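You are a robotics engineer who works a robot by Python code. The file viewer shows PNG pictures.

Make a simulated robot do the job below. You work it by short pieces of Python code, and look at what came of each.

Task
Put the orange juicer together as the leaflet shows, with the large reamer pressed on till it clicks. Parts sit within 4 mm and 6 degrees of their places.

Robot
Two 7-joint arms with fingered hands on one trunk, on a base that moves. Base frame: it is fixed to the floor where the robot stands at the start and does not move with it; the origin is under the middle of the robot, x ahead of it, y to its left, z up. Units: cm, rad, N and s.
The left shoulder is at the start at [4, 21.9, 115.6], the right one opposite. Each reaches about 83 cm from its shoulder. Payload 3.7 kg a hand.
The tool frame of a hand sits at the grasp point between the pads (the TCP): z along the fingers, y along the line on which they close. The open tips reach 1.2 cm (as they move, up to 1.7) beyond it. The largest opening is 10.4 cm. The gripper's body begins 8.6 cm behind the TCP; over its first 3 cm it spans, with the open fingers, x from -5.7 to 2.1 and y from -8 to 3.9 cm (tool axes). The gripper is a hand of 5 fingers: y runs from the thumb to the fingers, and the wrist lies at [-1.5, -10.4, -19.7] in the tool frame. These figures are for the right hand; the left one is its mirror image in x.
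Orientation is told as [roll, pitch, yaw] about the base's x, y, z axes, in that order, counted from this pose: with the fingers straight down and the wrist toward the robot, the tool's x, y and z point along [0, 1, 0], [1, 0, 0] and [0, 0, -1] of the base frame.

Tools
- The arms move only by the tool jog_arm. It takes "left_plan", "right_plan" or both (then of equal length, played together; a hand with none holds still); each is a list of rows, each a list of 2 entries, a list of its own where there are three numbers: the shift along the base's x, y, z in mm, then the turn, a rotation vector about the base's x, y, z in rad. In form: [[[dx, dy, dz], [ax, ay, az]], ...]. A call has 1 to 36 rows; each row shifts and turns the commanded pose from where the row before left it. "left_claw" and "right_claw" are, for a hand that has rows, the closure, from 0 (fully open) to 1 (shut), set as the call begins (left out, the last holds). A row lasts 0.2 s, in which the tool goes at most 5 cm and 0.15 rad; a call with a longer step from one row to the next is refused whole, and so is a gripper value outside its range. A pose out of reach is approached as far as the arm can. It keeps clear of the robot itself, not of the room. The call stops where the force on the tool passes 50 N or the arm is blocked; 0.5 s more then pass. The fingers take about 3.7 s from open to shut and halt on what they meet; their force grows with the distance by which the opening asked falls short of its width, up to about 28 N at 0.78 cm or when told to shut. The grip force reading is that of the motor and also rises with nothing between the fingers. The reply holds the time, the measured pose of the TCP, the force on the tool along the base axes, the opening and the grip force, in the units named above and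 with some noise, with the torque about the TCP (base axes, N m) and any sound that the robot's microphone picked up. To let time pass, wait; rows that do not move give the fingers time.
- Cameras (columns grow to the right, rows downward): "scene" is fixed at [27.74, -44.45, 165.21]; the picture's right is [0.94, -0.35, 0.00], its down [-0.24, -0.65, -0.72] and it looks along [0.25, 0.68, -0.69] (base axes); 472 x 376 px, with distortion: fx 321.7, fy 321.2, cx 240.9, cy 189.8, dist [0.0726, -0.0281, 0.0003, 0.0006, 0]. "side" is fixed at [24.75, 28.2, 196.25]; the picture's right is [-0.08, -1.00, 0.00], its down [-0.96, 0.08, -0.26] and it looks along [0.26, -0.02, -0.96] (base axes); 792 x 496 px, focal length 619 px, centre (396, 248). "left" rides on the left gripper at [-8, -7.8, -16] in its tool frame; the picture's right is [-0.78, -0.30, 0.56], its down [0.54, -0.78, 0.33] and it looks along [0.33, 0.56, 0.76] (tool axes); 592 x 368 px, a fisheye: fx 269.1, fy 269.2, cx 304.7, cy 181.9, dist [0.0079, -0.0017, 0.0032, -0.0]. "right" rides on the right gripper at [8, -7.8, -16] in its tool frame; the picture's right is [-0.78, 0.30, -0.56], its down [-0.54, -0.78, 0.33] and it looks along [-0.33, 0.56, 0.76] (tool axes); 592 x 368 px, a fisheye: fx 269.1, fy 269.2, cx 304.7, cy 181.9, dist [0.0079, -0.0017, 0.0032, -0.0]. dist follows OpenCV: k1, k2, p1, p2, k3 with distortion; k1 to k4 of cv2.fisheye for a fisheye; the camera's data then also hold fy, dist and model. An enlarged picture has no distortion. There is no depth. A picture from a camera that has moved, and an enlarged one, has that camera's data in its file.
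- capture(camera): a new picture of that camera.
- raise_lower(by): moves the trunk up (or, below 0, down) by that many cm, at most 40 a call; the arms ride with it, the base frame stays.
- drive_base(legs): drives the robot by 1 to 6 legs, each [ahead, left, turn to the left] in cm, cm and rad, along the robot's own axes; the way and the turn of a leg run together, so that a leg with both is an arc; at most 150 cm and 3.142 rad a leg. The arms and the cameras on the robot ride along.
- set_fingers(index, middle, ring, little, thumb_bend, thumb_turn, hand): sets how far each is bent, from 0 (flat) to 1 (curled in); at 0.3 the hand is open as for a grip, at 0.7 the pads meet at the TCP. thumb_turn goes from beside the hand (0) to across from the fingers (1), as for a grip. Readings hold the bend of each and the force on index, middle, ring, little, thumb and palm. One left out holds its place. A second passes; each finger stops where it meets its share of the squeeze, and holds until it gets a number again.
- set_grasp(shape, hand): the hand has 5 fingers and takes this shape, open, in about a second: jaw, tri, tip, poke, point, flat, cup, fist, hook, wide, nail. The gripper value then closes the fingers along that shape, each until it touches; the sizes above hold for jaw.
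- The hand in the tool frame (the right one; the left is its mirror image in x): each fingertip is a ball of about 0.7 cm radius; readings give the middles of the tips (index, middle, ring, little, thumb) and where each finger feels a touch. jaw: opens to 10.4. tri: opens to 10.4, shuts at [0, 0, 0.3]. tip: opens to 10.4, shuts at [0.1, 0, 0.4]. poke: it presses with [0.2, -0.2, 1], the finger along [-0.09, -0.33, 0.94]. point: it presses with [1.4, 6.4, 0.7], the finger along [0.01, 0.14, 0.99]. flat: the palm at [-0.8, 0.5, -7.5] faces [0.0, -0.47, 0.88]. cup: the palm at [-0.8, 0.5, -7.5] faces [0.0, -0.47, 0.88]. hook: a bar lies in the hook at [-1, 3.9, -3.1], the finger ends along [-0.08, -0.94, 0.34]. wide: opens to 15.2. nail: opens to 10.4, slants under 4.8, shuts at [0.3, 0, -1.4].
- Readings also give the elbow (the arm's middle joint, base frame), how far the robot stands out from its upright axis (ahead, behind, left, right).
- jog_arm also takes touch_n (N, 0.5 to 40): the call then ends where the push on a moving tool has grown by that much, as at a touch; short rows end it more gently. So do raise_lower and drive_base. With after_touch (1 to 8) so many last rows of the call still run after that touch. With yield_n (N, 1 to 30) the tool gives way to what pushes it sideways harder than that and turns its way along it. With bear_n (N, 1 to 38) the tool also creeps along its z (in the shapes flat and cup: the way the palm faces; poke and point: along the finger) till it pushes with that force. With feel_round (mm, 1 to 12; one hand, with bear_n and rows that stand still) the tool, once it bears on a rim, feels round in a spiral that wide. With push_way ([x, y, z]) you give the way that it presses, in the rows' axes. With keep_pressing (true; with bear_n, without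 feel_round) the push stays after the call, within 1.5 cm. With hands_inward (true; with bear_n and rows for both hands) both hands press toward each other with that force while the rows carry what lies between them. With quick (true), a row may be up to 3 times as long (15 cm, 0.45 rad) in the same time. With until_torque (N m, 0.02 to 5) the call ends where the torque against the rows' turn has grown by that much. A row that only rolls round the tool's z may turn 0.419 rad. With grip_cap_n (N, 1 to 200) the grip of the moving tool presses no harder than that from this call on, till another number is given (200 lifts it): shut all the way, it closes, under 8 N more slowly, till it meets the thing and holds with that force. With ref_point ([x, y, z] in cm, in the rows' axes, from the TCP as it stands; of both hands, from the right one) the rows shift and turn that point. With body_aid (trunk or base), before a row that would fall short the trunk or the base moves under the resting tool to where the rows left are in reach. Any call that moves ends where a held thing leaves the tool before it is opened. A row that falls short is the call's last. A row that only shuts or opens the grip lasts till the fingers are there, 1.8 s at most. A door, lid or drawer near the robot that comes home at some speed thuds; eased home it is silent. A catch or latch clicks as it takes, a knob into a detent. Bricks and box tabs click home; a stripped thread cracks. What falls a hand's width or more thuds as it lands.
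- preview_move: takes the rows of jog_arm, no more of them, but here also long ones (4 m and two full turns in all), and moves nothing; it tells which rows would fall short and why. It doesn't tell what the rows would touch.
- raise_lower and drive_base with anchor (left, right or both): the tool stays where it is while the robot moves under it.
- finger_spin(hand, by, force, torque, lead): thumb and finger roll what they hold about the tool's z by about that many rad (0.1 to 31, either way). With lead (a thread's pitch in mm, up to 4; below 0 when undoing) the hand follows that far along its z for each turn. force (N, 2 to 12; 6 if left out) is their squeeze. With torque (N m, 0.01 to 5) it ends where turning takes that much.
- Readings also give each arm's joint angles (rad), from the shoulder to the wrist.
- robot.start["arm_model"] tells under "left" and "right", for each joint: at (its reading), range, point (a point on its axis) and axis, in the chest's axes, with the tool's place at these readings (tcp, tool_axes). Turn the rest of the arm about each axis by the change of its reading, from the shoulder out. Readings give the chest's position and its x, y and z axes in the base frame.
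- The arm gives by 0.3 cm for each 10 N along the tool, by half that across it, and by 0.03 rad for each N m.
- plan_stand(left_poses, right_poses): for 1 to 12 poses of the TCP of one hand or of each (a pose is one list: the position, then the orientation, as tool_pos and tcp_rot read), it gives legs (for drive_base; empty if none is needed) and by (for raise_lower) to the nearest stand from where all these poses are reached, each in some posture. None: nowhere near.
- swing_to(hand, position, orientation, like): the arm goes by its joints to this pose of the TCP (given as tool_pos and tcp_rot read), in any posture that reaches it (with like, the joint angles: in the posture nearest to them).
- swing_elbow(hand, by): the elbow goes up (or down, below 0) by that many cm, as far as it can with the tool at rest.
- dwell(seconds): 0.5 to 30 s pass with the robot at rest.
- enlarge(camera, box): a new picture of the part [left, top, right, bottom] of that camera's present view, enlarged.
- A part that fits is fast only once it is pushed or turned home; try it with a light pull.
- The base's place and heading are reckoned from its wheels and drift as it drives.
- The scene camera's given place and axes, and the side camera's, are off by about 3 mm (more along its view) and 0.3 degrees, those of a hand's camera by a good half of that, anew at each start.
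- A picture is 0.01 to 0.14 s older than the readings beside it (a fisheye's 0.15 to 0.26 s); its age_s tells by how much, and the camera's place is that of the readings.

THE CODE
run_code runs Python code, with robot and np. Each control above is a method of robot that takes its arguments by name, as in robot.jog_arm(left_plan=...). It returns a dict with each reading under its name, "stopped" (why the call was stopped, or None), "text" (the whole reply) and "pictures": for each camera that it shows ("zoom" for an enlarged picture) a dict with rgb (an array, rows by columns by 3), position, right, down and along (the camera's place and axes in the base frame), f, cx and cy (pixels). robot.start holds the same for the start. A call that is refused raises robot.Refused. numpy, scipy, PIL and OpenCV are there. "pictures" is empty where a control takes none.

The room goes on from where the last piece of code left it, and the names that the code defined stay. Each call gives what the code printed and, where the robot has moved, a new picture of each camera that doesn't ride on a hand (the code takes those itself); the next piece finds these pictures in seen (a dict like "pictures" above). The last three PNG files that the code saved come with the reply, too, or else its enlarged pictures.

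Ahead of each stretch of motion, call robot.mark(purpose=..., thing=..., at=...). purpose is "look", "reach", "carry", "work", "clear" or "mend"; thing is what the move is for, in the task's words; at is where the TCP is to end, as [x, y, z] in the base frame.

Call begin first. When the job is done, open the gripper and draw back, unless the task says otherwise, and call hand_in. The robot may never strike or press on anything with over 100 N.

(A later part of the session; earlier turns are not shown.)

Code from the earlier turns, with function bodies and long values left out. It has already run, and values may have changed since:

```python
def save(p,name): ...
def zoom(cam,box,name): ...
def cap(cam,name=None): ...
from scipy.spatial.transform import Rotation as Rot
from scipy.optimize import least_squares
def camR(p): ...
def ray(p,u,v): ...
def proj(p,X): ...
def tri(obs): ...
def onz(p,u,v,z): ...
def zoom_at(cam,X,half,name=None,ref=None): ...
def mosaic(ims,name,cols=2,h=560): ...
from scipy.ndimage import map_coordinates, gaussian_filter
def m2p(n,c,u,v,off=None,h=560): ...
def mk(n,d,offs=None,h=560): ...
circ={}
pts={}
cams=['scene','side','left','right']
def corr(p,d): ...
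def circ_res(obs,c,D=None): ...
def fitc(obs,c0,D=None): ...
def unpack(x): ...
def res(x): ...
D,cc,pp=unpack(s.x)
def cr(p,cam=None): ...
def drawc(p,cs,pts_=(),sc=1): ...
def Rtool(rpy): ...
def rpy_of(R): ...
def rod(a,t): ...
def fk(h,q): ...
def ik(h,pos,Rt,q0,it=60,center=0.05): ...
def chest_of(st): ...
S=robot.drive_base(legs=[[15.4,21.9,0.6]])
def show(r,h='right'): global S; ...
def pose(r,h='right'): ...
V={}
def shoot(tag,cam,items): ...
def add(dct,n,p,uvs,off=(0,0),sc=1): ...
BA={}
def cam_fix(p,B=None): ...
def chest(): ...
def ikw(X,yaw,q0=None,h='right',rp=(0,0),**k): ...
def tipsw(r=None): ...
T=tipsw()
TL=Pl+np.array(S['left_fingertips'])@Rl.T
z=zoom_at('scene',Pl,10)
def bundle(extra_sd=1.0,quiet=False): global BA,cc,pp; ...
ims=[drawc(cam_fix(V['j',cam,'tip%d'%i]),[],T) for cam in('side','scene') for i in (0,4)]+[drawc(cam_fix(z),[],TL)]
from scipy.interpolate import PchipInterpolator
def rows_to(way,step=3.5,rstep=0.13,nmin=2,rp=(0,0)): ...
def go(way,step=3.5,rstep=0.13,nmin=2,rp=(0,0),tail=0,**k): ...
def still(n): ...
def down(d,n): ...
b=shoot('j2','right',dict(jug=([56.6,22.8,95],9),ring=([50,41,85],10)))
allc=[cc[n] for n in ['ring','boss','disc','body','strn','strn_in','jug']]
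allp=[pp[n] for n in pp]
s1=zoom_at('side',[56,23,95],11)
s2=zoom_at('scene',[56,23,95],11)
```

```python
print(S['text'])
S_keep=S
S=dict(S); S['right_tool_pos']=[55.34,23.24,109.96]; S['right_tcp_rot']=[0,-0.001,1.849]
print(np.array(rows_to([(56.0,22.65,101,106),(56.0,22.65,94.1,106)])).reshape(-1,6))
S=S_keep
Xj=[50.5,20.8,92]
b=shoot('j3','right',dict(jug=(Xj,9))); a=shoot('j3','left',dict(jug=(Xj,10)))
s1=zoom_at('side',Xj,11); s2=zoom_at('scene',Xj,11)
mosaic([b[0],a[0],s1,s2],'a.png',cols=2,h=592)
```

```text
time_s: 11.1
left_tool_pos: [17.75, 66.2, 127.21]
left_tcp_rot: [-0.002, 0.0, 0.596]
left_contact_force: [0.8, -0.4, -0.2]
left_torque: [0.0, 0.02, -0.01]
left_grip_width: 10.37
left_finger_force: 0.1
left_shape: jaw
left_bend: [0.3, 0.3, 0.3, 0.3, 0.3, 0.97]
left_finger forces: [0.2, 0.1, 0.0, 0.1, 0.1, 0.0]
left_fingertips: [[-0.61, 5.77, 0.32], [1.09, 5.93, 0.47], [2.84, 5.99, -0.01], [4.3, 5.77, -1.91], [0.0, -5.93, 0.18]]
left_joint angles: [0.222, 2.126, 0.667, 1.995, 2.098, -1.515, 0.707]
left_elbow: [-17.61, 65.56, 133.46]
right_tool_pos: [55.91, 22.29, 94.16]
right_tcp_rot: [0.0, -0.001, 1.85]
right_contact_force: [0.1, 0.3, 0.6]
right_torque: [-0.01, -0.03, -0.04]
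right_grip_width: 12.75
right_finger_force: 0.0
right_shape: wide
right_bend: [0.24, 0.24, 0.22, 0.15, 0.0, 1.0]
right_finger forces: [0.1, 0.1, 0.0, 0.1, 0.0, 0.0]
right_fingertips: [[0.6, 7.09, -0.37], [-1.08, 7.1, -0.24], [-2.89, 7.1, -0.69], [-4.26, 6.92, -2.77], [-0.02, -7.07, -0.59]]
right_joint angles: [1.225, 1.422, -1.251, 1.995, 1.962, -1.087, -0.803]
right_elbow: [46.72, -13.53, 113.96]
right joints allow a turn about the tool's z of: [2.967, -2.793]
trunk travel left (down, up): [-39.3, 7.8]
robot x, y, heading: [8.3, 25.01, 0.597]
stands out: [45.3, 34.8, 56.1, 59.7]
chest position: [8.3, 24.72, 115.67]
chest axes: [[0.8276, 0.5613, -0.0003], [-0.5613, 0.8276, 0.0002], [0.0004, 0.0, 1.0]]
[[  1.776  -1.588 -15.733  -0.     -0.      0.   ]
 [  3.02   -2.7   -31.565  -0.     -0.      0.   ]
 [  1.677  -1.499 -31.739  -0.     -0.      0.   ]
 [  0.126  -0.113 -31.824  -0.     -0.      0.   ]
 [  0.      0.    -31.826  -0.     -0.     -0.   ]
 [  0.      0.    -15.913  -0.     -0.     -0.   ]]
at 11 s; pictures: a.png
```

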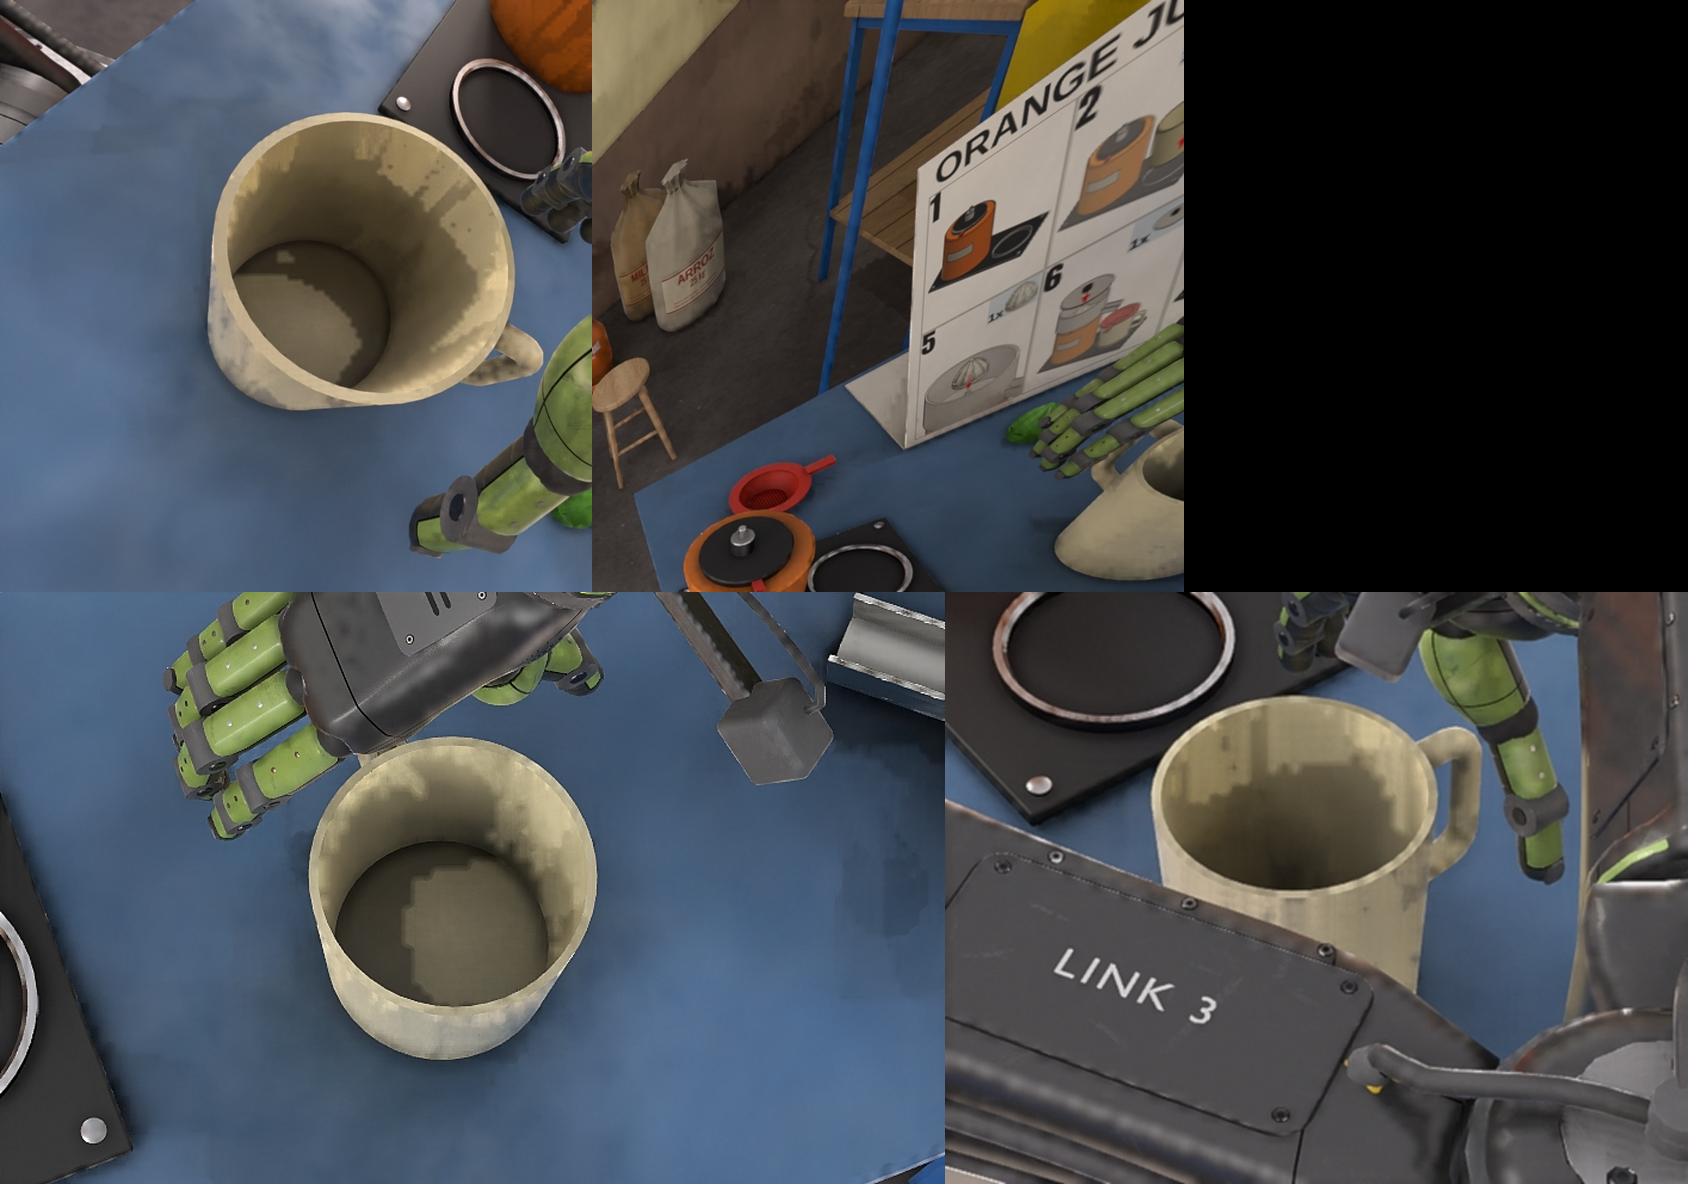

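```python
def O(p,uvs,off=(0,0),h=None):
    sc=1 if h is None else p['rgb'].shape[0]/h; q=cam_fix(p)
    return [(q,(u-off[0]+.5)*sc-.5,(v-off[1]+.5)*sc-.5) for u,v in uvs]
ob=O(b[0],[(345,113),(212,240),(514,270),(385,403)])+O(s1,[(450,737),(309,875),(597,875),(455,1015)],(0,592),592)+O(s2,[(1292,696),(1151,792),(1437,797),(1297,898)],(945,592),592)
Jn,e=fitc(ob,[51,20,95.5,5.18]);print(Jn,e)
P,R=pose(S); print('in tool',(Jn[:3]-P)@R)
def hpts(Jc,a):
    a=np.radians(a);return [[Jc[0]+r*np.cos(a),Jc[1]+r*np.sin(a),Jc[2]-1.72] for r in np.arange(5,8.1,.5)]+[[Jc[0]+8.25*np.cos(a),Jc[1]+8.25*np.sin(a),Jc[2]-z] for z in np.arange(1.72,8,.5)]
mosaic([drawc(cam_fix(p),[Jn,[Jn[0],Jn[1],Jn[2]-11.25,4.7]],hpts(Jn,18)) for p in (b[0],a[0],s1,s2)],'a.png',cols=2,h=592)
```

```text
[50.522 21.084 95.482  5.168] 0.11011232839023943
in tool [ 5.511  0.327 -1.321]
at 11 s; pictures: a.png
```

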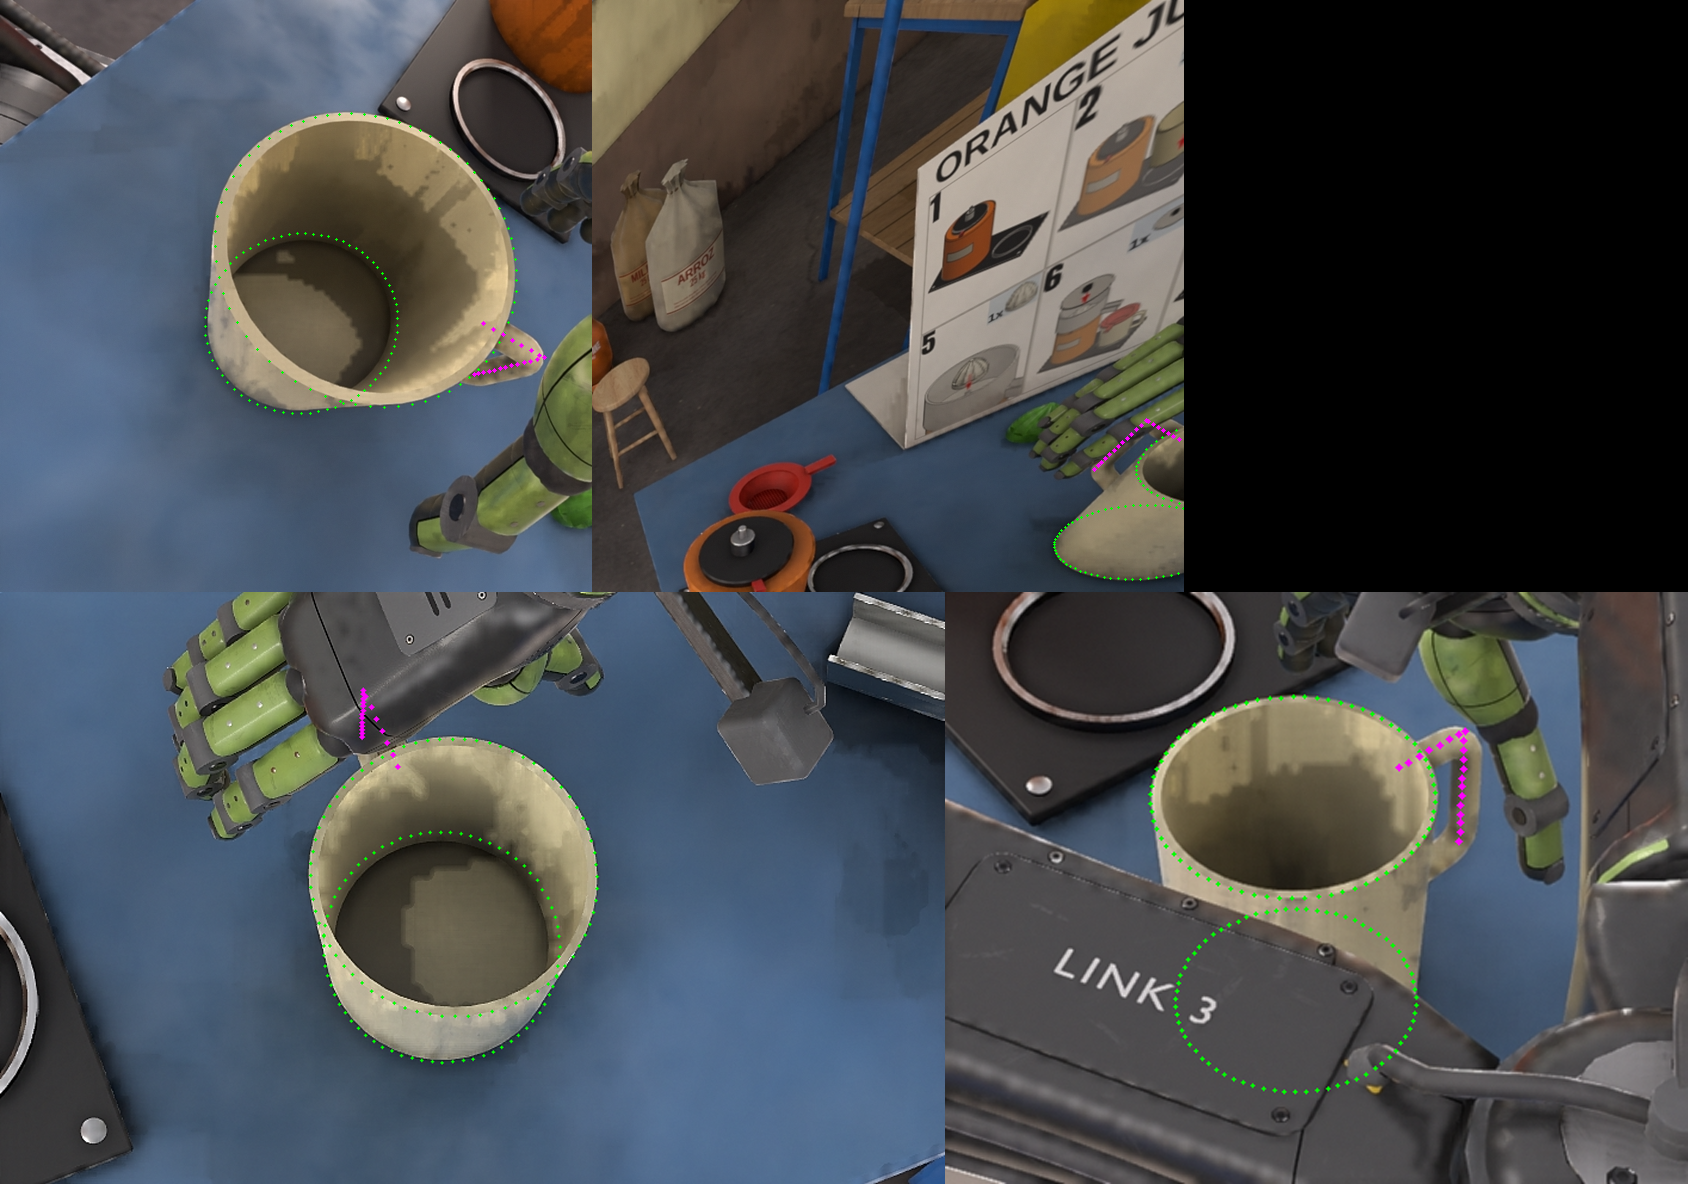

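```python
robot.mark(purpose='mend',thing='jug',at=[49.95,20.92,94.15])
go([(49.95,20.92,94.15,106)],step=1.8)
b=shoot('j4','right',dict(jug=([50.5,21,94],9)))
s1=zoom_at('side',Xj,11); s2=zoom_at('scene',Xj,11)
mosaic([drawc(cam_fix(p),[Jn],hpts(Jn,18)+list(tipsw())) for p in (b[0],s1,s2)],'a.png',cols=2,h=592)
P,R=pose(S); print('in tool',(Jn[:3]-P)@R)
```

```text
t 12.4 stopped: None
 pos [49.81, 21.08, 94.13] rot [-0.002, -0.001, 1.849] F [0.1, -0.3, -0.5] T [-0.03, -0.01, 0.0]
 w 12.77 gf 0.1 wide bend [0.24, 0.24, 0.22, 0.15, 0.0, 1.0] ff [0.0, 0.1, 0.1, 0.1, 0.0, 0.0]
 tips [[0.6, 7.09, -0.37], [-1.08, 7.1, -0.24], [-2.89, 7.1, -0.69], [-4.26, 6.92, -2.77], [-0.02, -7.07, -0.59]]
 q [1.187, 1.55, -1.251, 2.234, 1.92, -0.995, -0.698] elbow [43.84, -15.76, 115.21] chest [8.26, 24.7, 115.67]
 * right joints allow a turn about the tool's z of [0.698, -3.142]
 last:  | first: time_s: 12.4
in tool [-0.689 -0.19  -1.35 ]
at 12 s; pictures: scene, side, a.png
```

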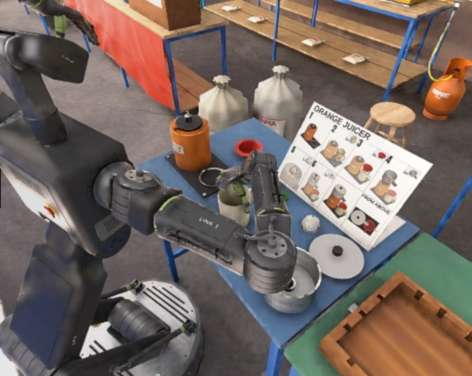

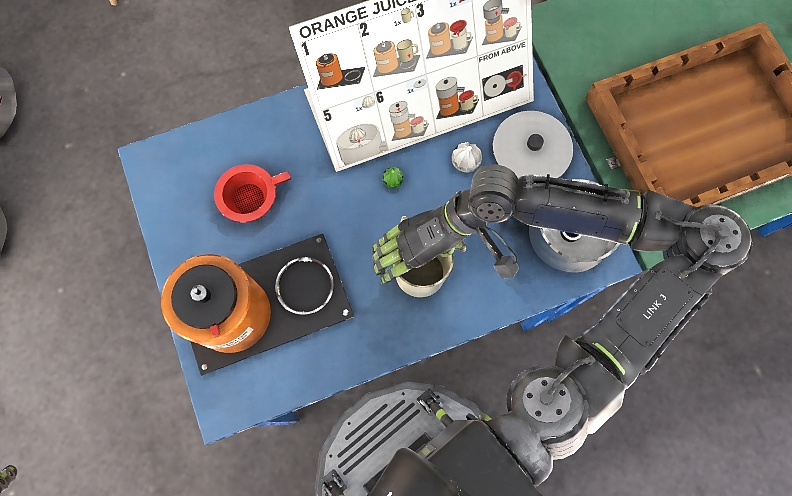

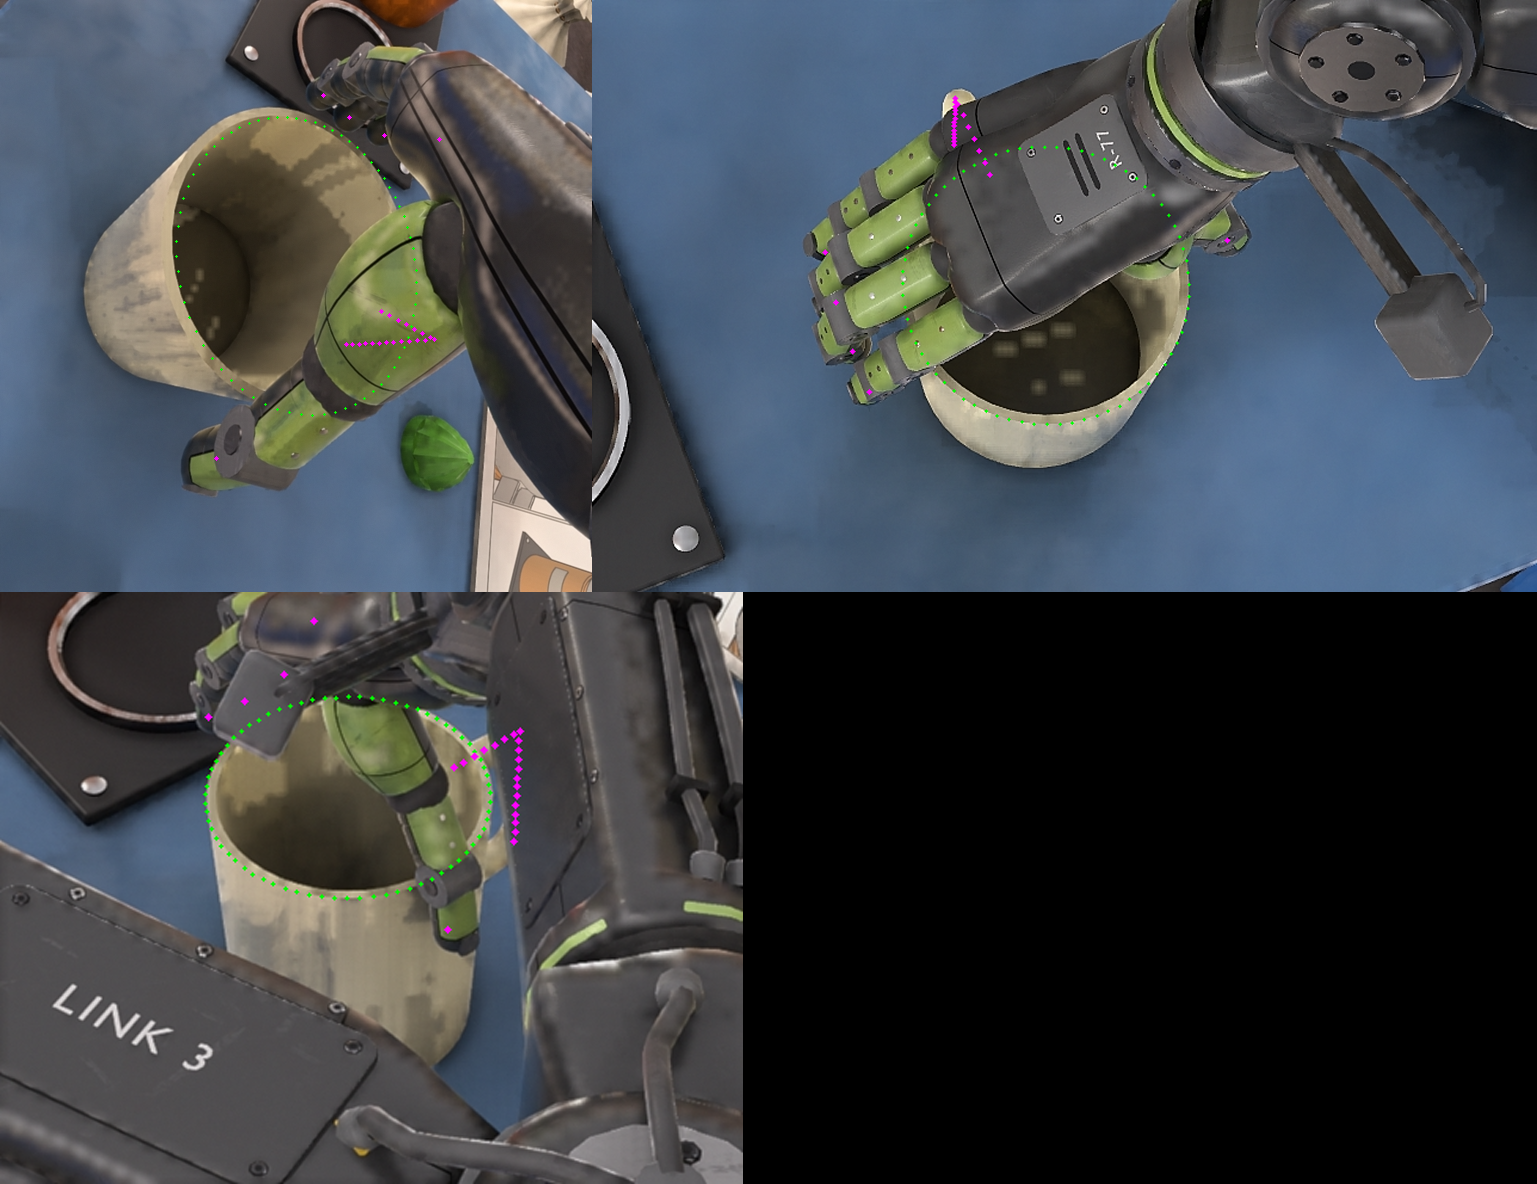

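```python
robot.mark(purpose='reach',thing='jug',at=[49.9,21.1,94.15])
show(robot.jog_arm(right_plan=still(1),right_claw=1.0,grip_cap_n=12))
b=shoot('j5','right',dict(jug=([50.5,21,94],9)))
s1=zoom_at('side',Xj,11); s2=zoom_at('scene',Xj,11)
mosaic([drawc(cam_fix(p),[Jn,[Jn[0],Jn[1],Jn[2]-11.25,4.68]],hpts(Jn,18)+list(tipsw())) for p in (b[0],s1,s2)],'a.png',cols=2,h=592)
```

```text
t 15.1 stopped: None
 pos [49.95, 21.05, 94.31] rot [-0.004, 0.005, 1.85] F [0.3, -0.3, 1.6] T [-0.23, -0.07, 0.0]
 w 10.09 gf 11.9 wide bend [0.34, 0.37, 0.39, 0.42, 0.38, 0.97] ff [6.6, 8.5, 1.8, 0.0, 18.4, 0.0]
 tips [[0.59, 5.35, 0.36], [-1.14, 4.98, 0.38], [-2.81, 4.78, -0.01], [-4.29, 4.69, -1.41], [0.14, -6.12, 0.02]]
 q [1.192, 1.546, -1.248, 2.232, 1.916, -1.005, -0.691] elbow [44.03, -16.07, 115.31] chest [8.25, 24.7, 115.67]
 * right_mean force [0.13, -0.14, 0.63]
 * right_touch [[0.57, 4.49, -1.31], [-1.14, 4.5, 0.35], [-2.49, 4.26, -0.03], None, [0.14, -5.43, -1.26]]
 * right joints allow a turn about the tool's z of [0.698, -3.142]
 last:  | first: time_s: 15.1
at 15 s; pictures: scene, side, a.png
```

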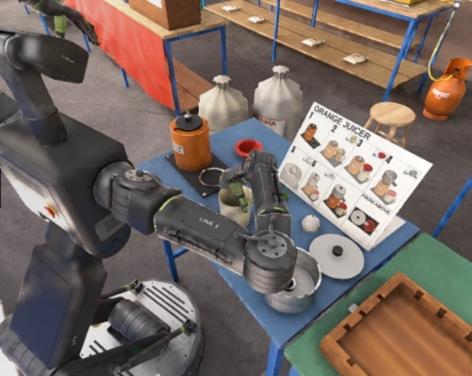

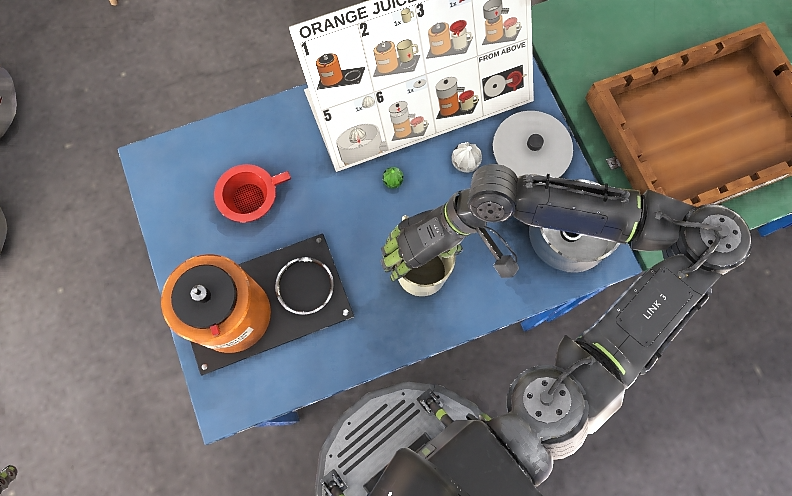

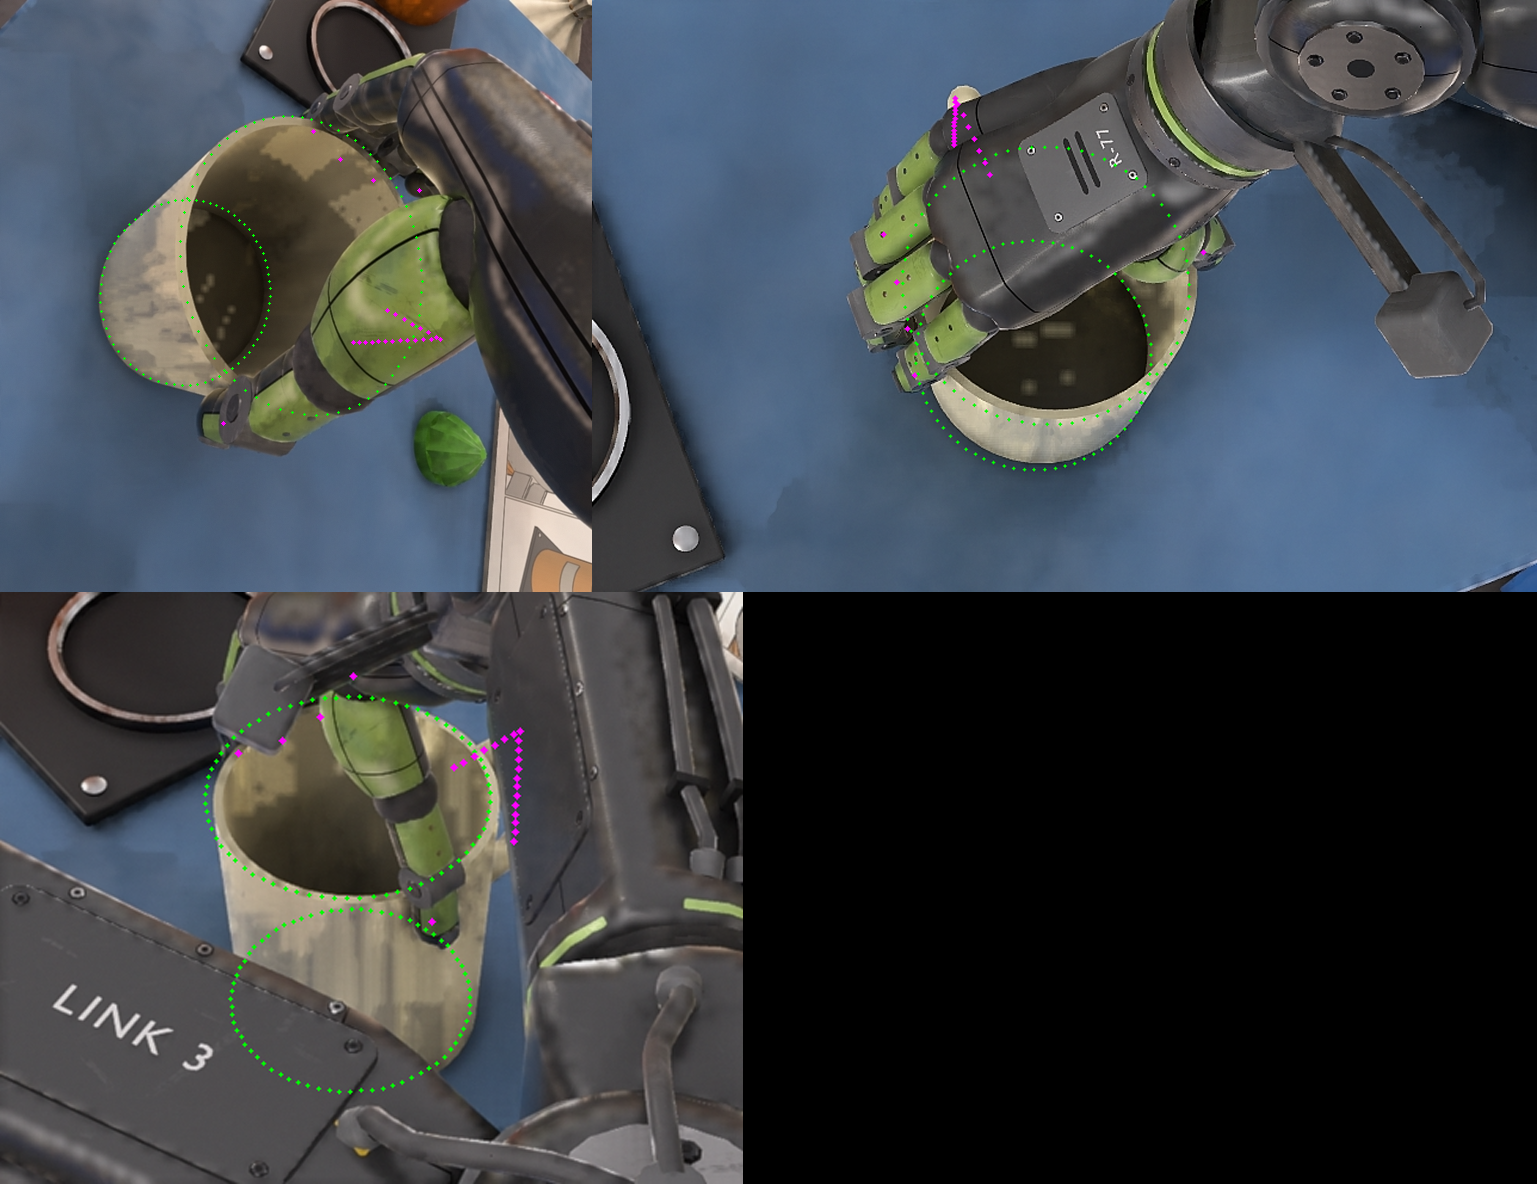

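```python
robot.mark(purpose='carry',thing='jug',at=[50.0,43.3,94.8])
go([(49.95,21.6,97.8,104),(50.6,32,99,58),(50.2,42.5,97.8,14.4)],step=2.2,rstep=0.12,tail=1)
Xj=[49.9,41.8,93]
b=shoot('j6','right',dict(jug=(Xj,9))); a=shoot('j6','left',dict(jug=(Xj,10)))
s1=zoom_at('side',Xj,11); s2=zoom_at('scene',Xj,11)
P,R=pose(S); Jc=np.r_[P+R@[-0.8,-0.5,-1.25],5.17]
mosaic([drawc(cam_fix(p),[Jc,[Jc[0],Jc[1],Jc[2]-11.25,4.68],cc['ring']],hpts(Jc,-73.6)) for p in (b[0],a[0],s1,s2)],'a.png',cols=2,h=592)
```

```text
t 19.7 stopped: None
 pos [50.26, 42.88, 97.51] rot [0.004, -0.001, 0.254] F [-0.4, -0.9, -1.5] T [0.0, -0.03, -0.01]
 w 10.24 gf 12.3 wide bend [0.34, 0.38, 0.4, 0.42, 0.38, 0.97] ff [7.3, 7.9, 1.6, 0.0, 16.3, 0.0]
 tips [[0.56, 5.28, 0.36], [-1.09, 4.9, 0.44], [-2.69, 4.7, 0.21], [-4.31, 4.67, -1.52], [0.14, -6.2, 0.0]]
 q [1.52, 0.518, -1.445, 2.096, 0.948, -1.861, 1.787] elbow [55.32, 13.29, 114.34] chest [8.27, 24.89, 115.39]
 * right_touch [[0.62, 4.38, -1.27], [-1.04, 4.46, 0.38], [-2.39, 4.25, -0.01], None, [0.01, -5.5, -1.37]]
 * right joints allow a turn about the tool's z of [1.396, -4.363]
 last:  | first: time_s: 19.7
at 20 s; pictures: scene, side, a.png
```

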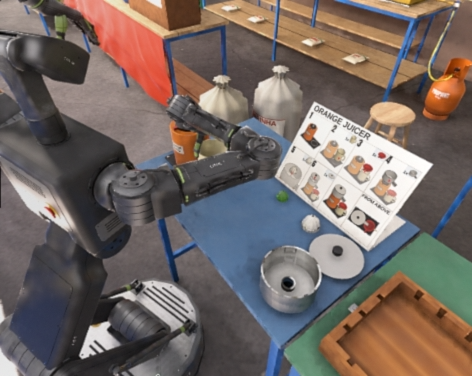

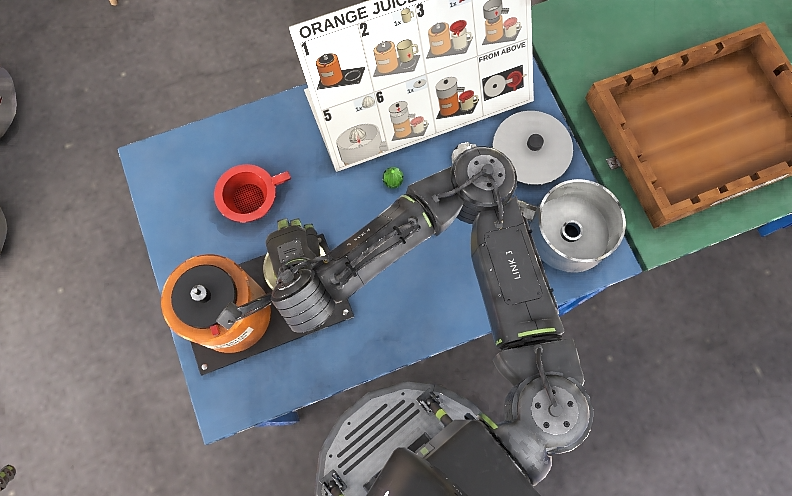

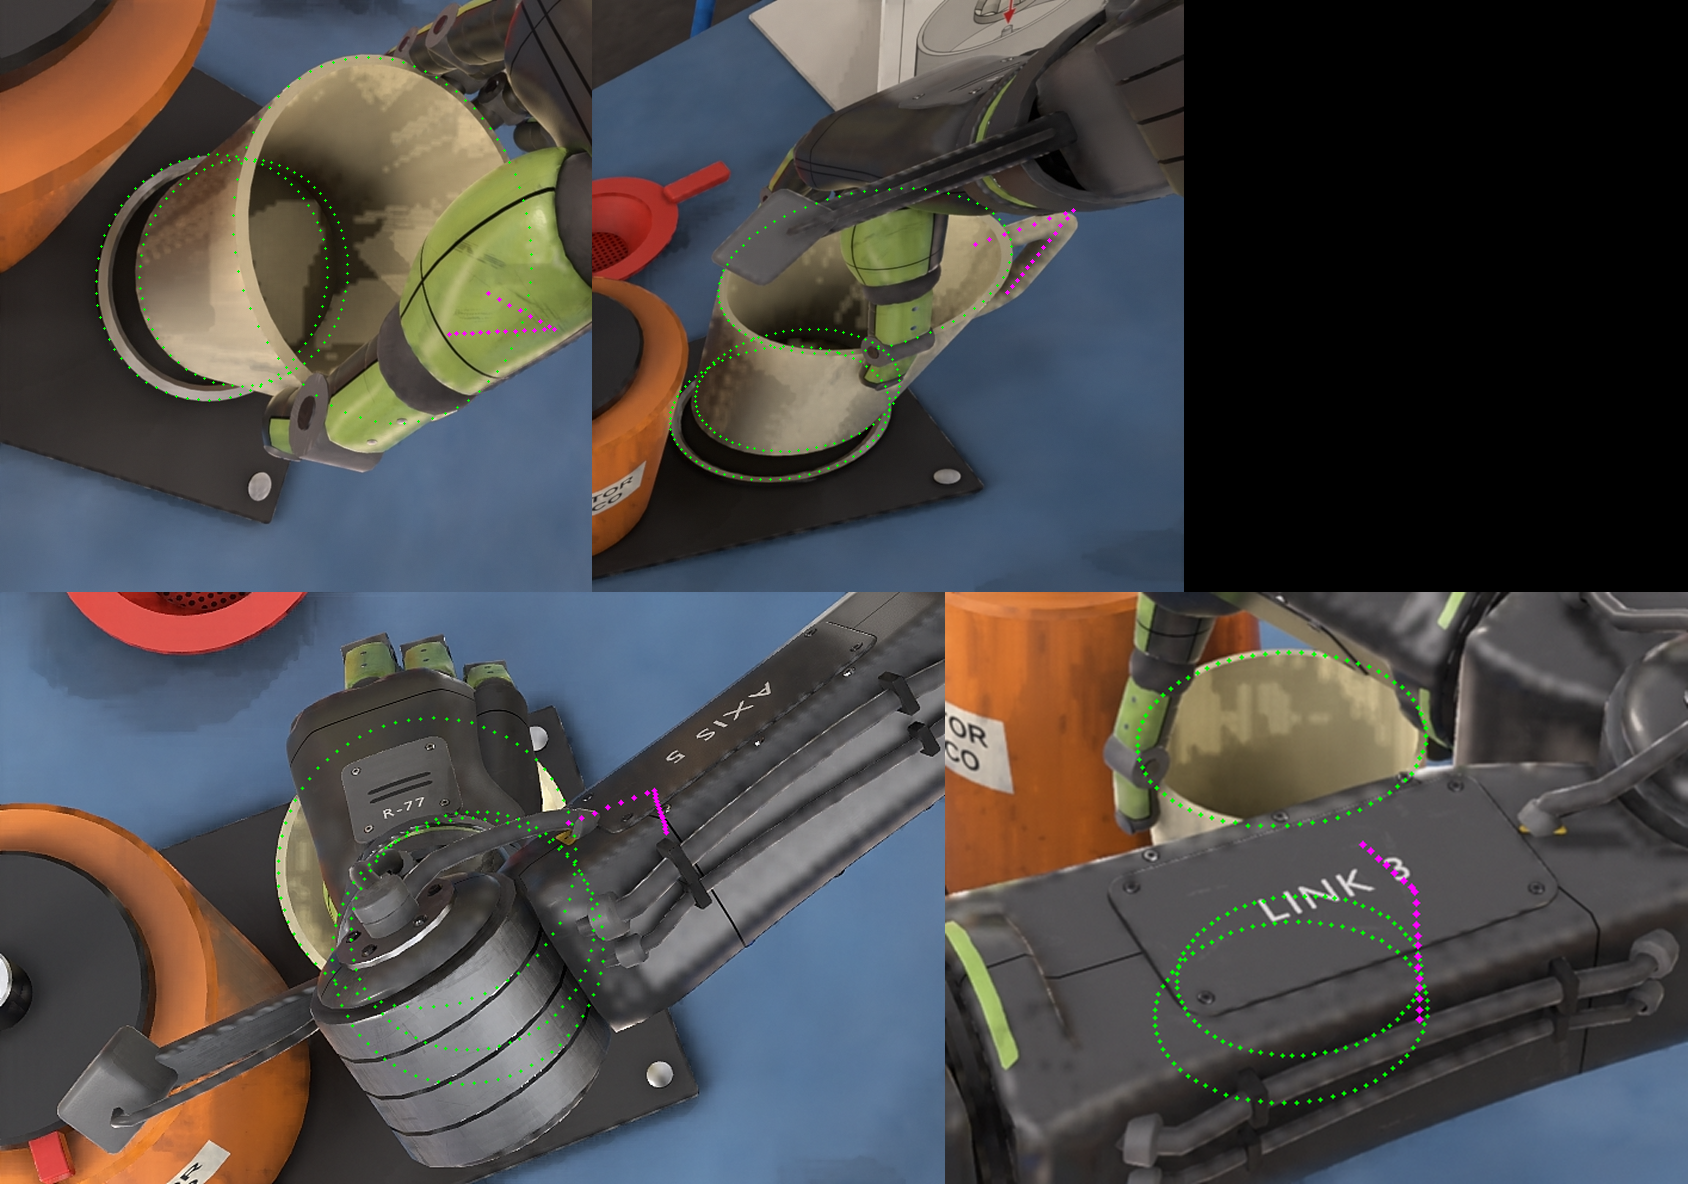

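```python
def edges(p,c,w=6,ang=None,thr=6):
    q=cam_fix(p); im=gaussian_filter(np.asarray(p['rgb']).astype(float),(1,1,0))
    t=np.radians(np.arange(0,360,4.) if ang is None else np.arange(ang[0],ang[1],3.))
    def P_(r): return proj(q,np.stack([c[0]+r*np.cos(t),c[1]+r*np.sin(t),c[2]+0*t],1))
    A=P_(c[3]); t=t+.01; Tn=P_(c[3])-A; N=np.stack([Tn[:,1],-Tn[:,0]],1); N/=np.linalg.norm(N,axis=1)[:,None]
    s=np.arange(-w,w+.01,.25); out=[]
    for a_,n_ in zip(A,N):
        xy=a_+s[:,None]*n_
        if xy.min()<1 or xy[:,0].max()>im.shape[1]-2 or xy[:,1].max()>im.shape[0]-2: continue
        v=np.stack([map_coordinates(im[...,k],[xy[:,1],xy[:,0]],order=1) for k in range(3)],1)
        g=np.linalg.norm(np.gradient(gaussian_filter(v,(2,0)),axis=0),axis=1)*4; i=g.argmax()
        if g[i]>thr and 1<i<len(s)-2: out.append((q,*xy[i]))
    return out
def fitxy(obs,c,free=(0,1)):
    c=np.array(c,float);free=list(free)
    def f(x):
        d=c.copy();d[free]=x;return circ_res(obs,d)
    s=least_squares(f,c[free],loss='cauchy',f_scale=.03);d=c.copy();d[free]=s.x
    return d,float(np.median(abs(s.fun))),len(obs)
Jb=np.array([Jc[0]-.1,Jc[1],Jc[2]-11.25,4.68])
for p,ang in ((b[0],(135,280)),(a[0],(70,215))):
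    print('bottom',fitxy(edges(p,Jb,6,ang),Jb)); print('ring',fitxy(edges(p,cc['ring'],3,ang),cc['ring']))
print(Jc)
z=shoot('j6','left',dict(h=([52,34.5,94],5)))[0]
mosaic([drawc(cam_fix(z),[Jc],hpts(Jc,a_)) for a_ in(-73.6,-75.5,-77.5)],'a.png',cols=3,h=592)
```

```text
bottom (array([49.955, 42.195, 87.506,  4.68 ]), 0.009726148105764665, 35)
ring (array([49.711, 42.366, 85.345,  5.31 ]), 0.004625705815990422, 42)
bottom (array([49.69 , 42.216, 87.506,  4.68 ]), 0.012228138198954852, 48)
ring (array([49.52 , 42.451, 85.345,  5.31 ]), 0.008476099717475094, 49)
[49.977 41.975 98.756  5.17 ]
at 20 s; pictures: a.png
```

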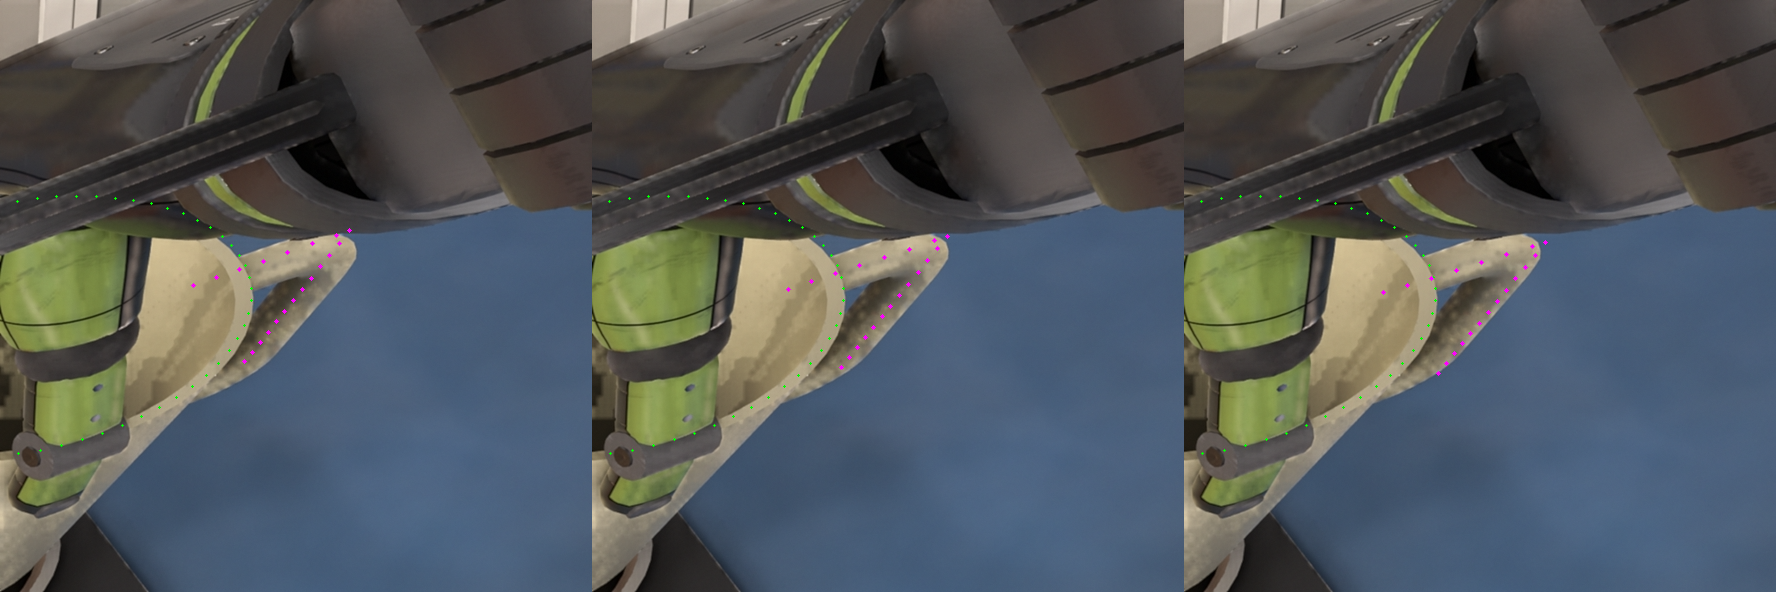

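```python
robot.mark(purpose='carry',thing='jug',at=[50.05,43.1,94.8])
rows=[[[-1,1,-5],[0,0,.007]],[[-1,1,-5],[0,0,.007]]]+down(1.2,3)+down(1.0,5)
show(robot.jog_arm(right_plan=rows,touch_n=3))
Xj=[49.7,42,91]
b=shoot('j7','right',dict(jug=(Xj,9))); a=shoot('j7','left',dict(jug=(Xj,10)))
RG=cc['ring']; Jc=np.array([RG[0],RG[1],96.05,5.17]); Jb=np.array([RG[0],RG[1],84.8,4.68])
mosaic([drawc(cam_fix(p),[Jc,Jb,cc['ring']],hpts(Jc,-73.6)) for p in (b[0],a[0])]+[b[0],a[0]],'a.png',cols=2,h=592)
```

```text
t 22.1 stopped: stopped in row 9 (right hand): the force on the tool changed by as much as was asked; the commanded pose now lies on the row's line, as far along as the tool got
 pos [49.98, 42.89, 95.17] rot [0.002, 0.002, 0.264] F [-0.3, -0.4, -0.7] T [0.0, 0.02, 0.03]
 w 10.25 gf 11.7 wide bend [0.34, 0.38, 0.4, 0.42, 0.38, 0.97] ff [7.2, 7.8, 1.6, 0.0, 16.2, 0.0]
 tips [[0.56, 5.28, 0.36], [-1.09, 4.9, 0.44], [-2.69, 4.7, 0.21], [-4.31, 4.67, -1.52], [0.1, -6.09, 0.06]]
 q [1.52, 0.517, -1.539, 2.096, 0.915, -1.794, 1.831] elbow [55.11, 13.3, 114.47] chest [8.35, 24.96, 115.47]
 * right_touch [[0.54, 4.4, -1.29], [-1.04, 4.54, 0.42], [-2.35, 4.24, -0.01], None, [0.0, -5.57, -1.25]]
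 * right joints allow a turn about the tool's z of [1.396, -4.363]
 * stopped in row 9 (right hand) the force on the tool changed by as much as was asked; the commanded pose now lies on the row's line, as far along as the tool got
 last: stopped in row 9 (right hand): the force on the tool changed by as much as was asked; the commanded pose now lies on the row's line, as far along as the tool got | first: time_s: 22.1
at 22 s; pictures: scene, side, a.png
```

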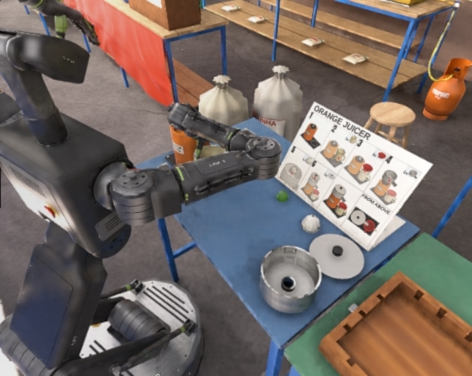

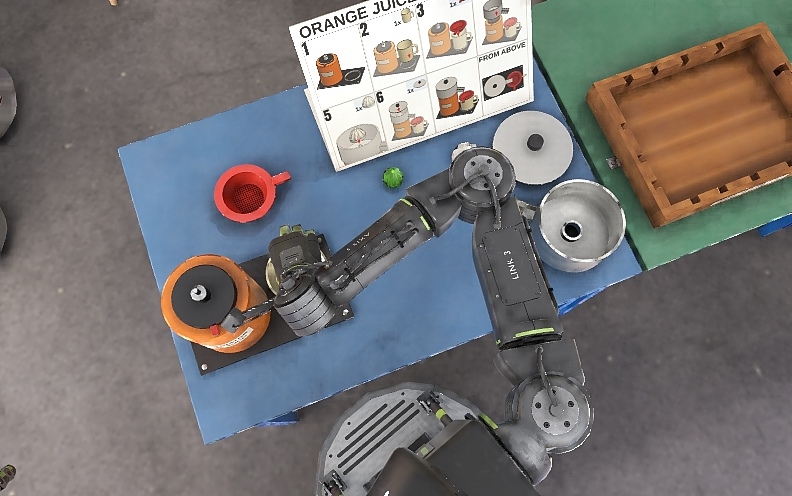

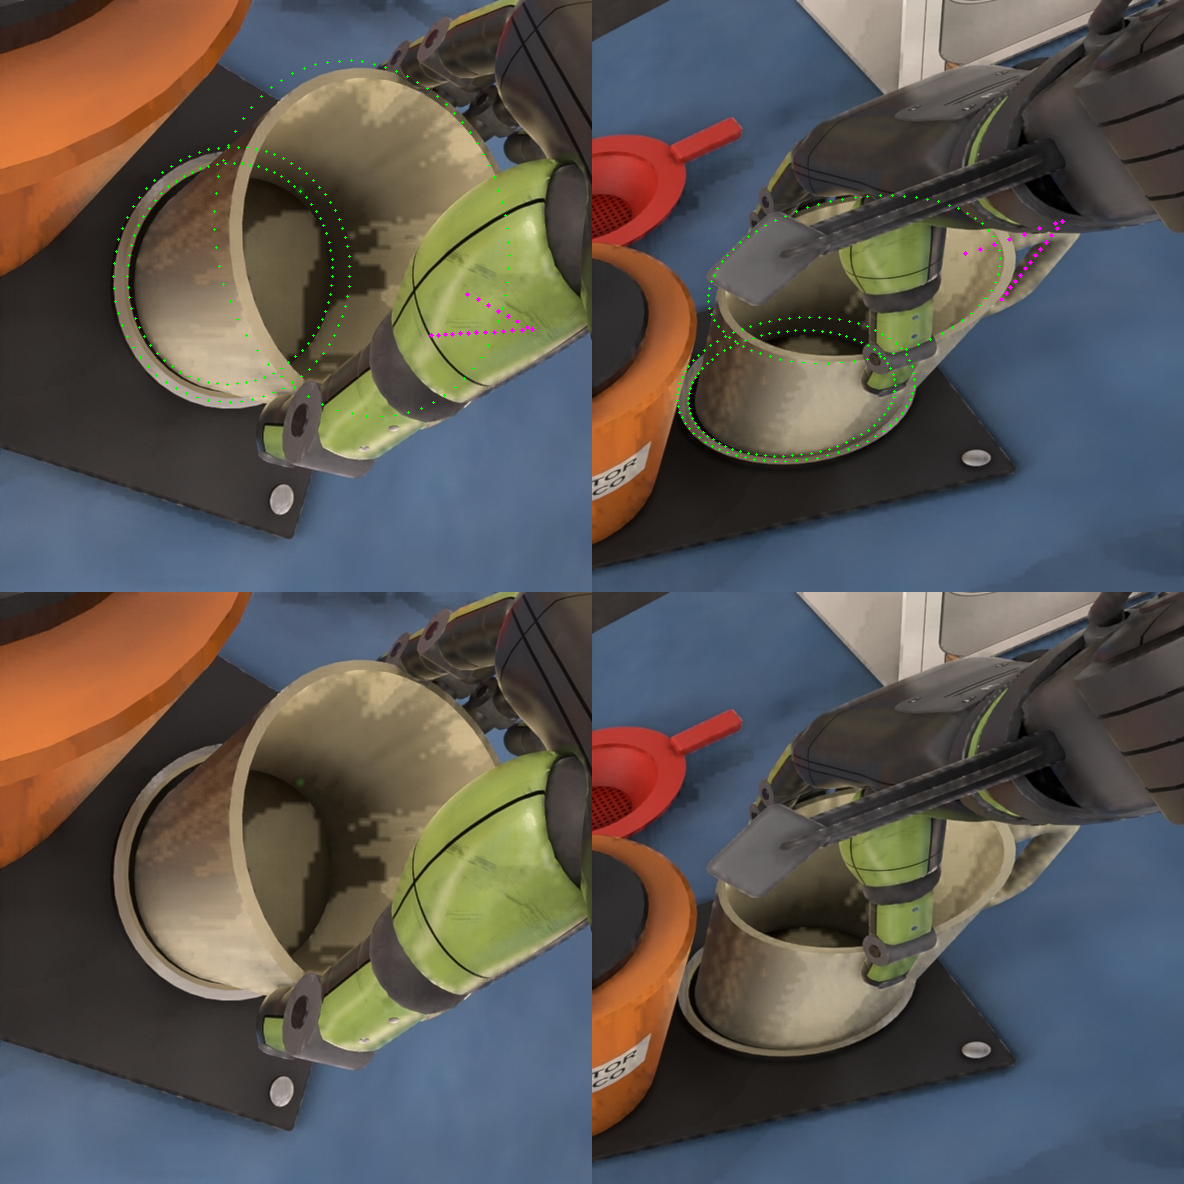

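```python
rows=[[[0,2.0,-0.5],[0,0,0]],[[0,1.0,-1.5],[0,0,0]]]+down(0.6,4)
show(robot.jog_arm(right_plan=rows,touch_n=4))
b=shoot('j8','right',dict(jug=(Xj,9))); a=shoot('j8','left',dict(jug=(Xj,10)))
mosaic([drawc(cam_fix(p),[Jc,Jb,cc['ring']],hpts(Jc,-73.6)) for p in (b[0],a[0])]+[b[0],a[0]],'a.png',cols=2,h=592)
```

```text
t 23.3 stopped: stopped in row 4 (right hand): the force on the tool changed by as much as was asked; the commanded pose now lies on the row's line, as far along as the tool got
 pos [49.82, 43.01, 94.99] rot [0.0, 0.0, 0.264] F [0.1, -0.7, 0.5] T [-0.02, -0.04, 0.0]
 w 10.25 gf 11.9 wide bend [0.34, 0.38, 0.4, 0.42, 0.38, 0.97] ff [7.1, 7.9, 1.7, 0.0, 16.1, 0.0]
 tips [[0.56, 5.28, 0.36], [-1.09, 4.9, 0.44], [-2.69, 4.7, 0.21], [-4.31, 4.67, -1.52], [0.07, -6.29, 0.02]]
 q [1.517, 0.51, -1.539, 2.091, 0.911, -1.796, 1.833] elbow [55.14, 13.42, 114.08] chest [8.33, 24.96, 115.47]
 * right_touch [[0.58, 4.43, -1.33], [-1.03, 4.56, 0.44], [-2.4, 4.23, 0.0], None, [0.01, -5.62, -1.35]]
 * right joints allow a turn about the tool's z of [1.396, -4.363]
 * stopped in row 4 (right hand) the force on the tool changed by as much as was asked; the commanded pose now lies on the row's line, as far along as the tool got
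 last: stopped in row 4 (right hand): the force on the tool changed by as much as was asked; the commanded pose now lies on the row's line, as far along as the tool got | first: time_s: 23.3
at 23 s; pictures: scene, side, a.png
```

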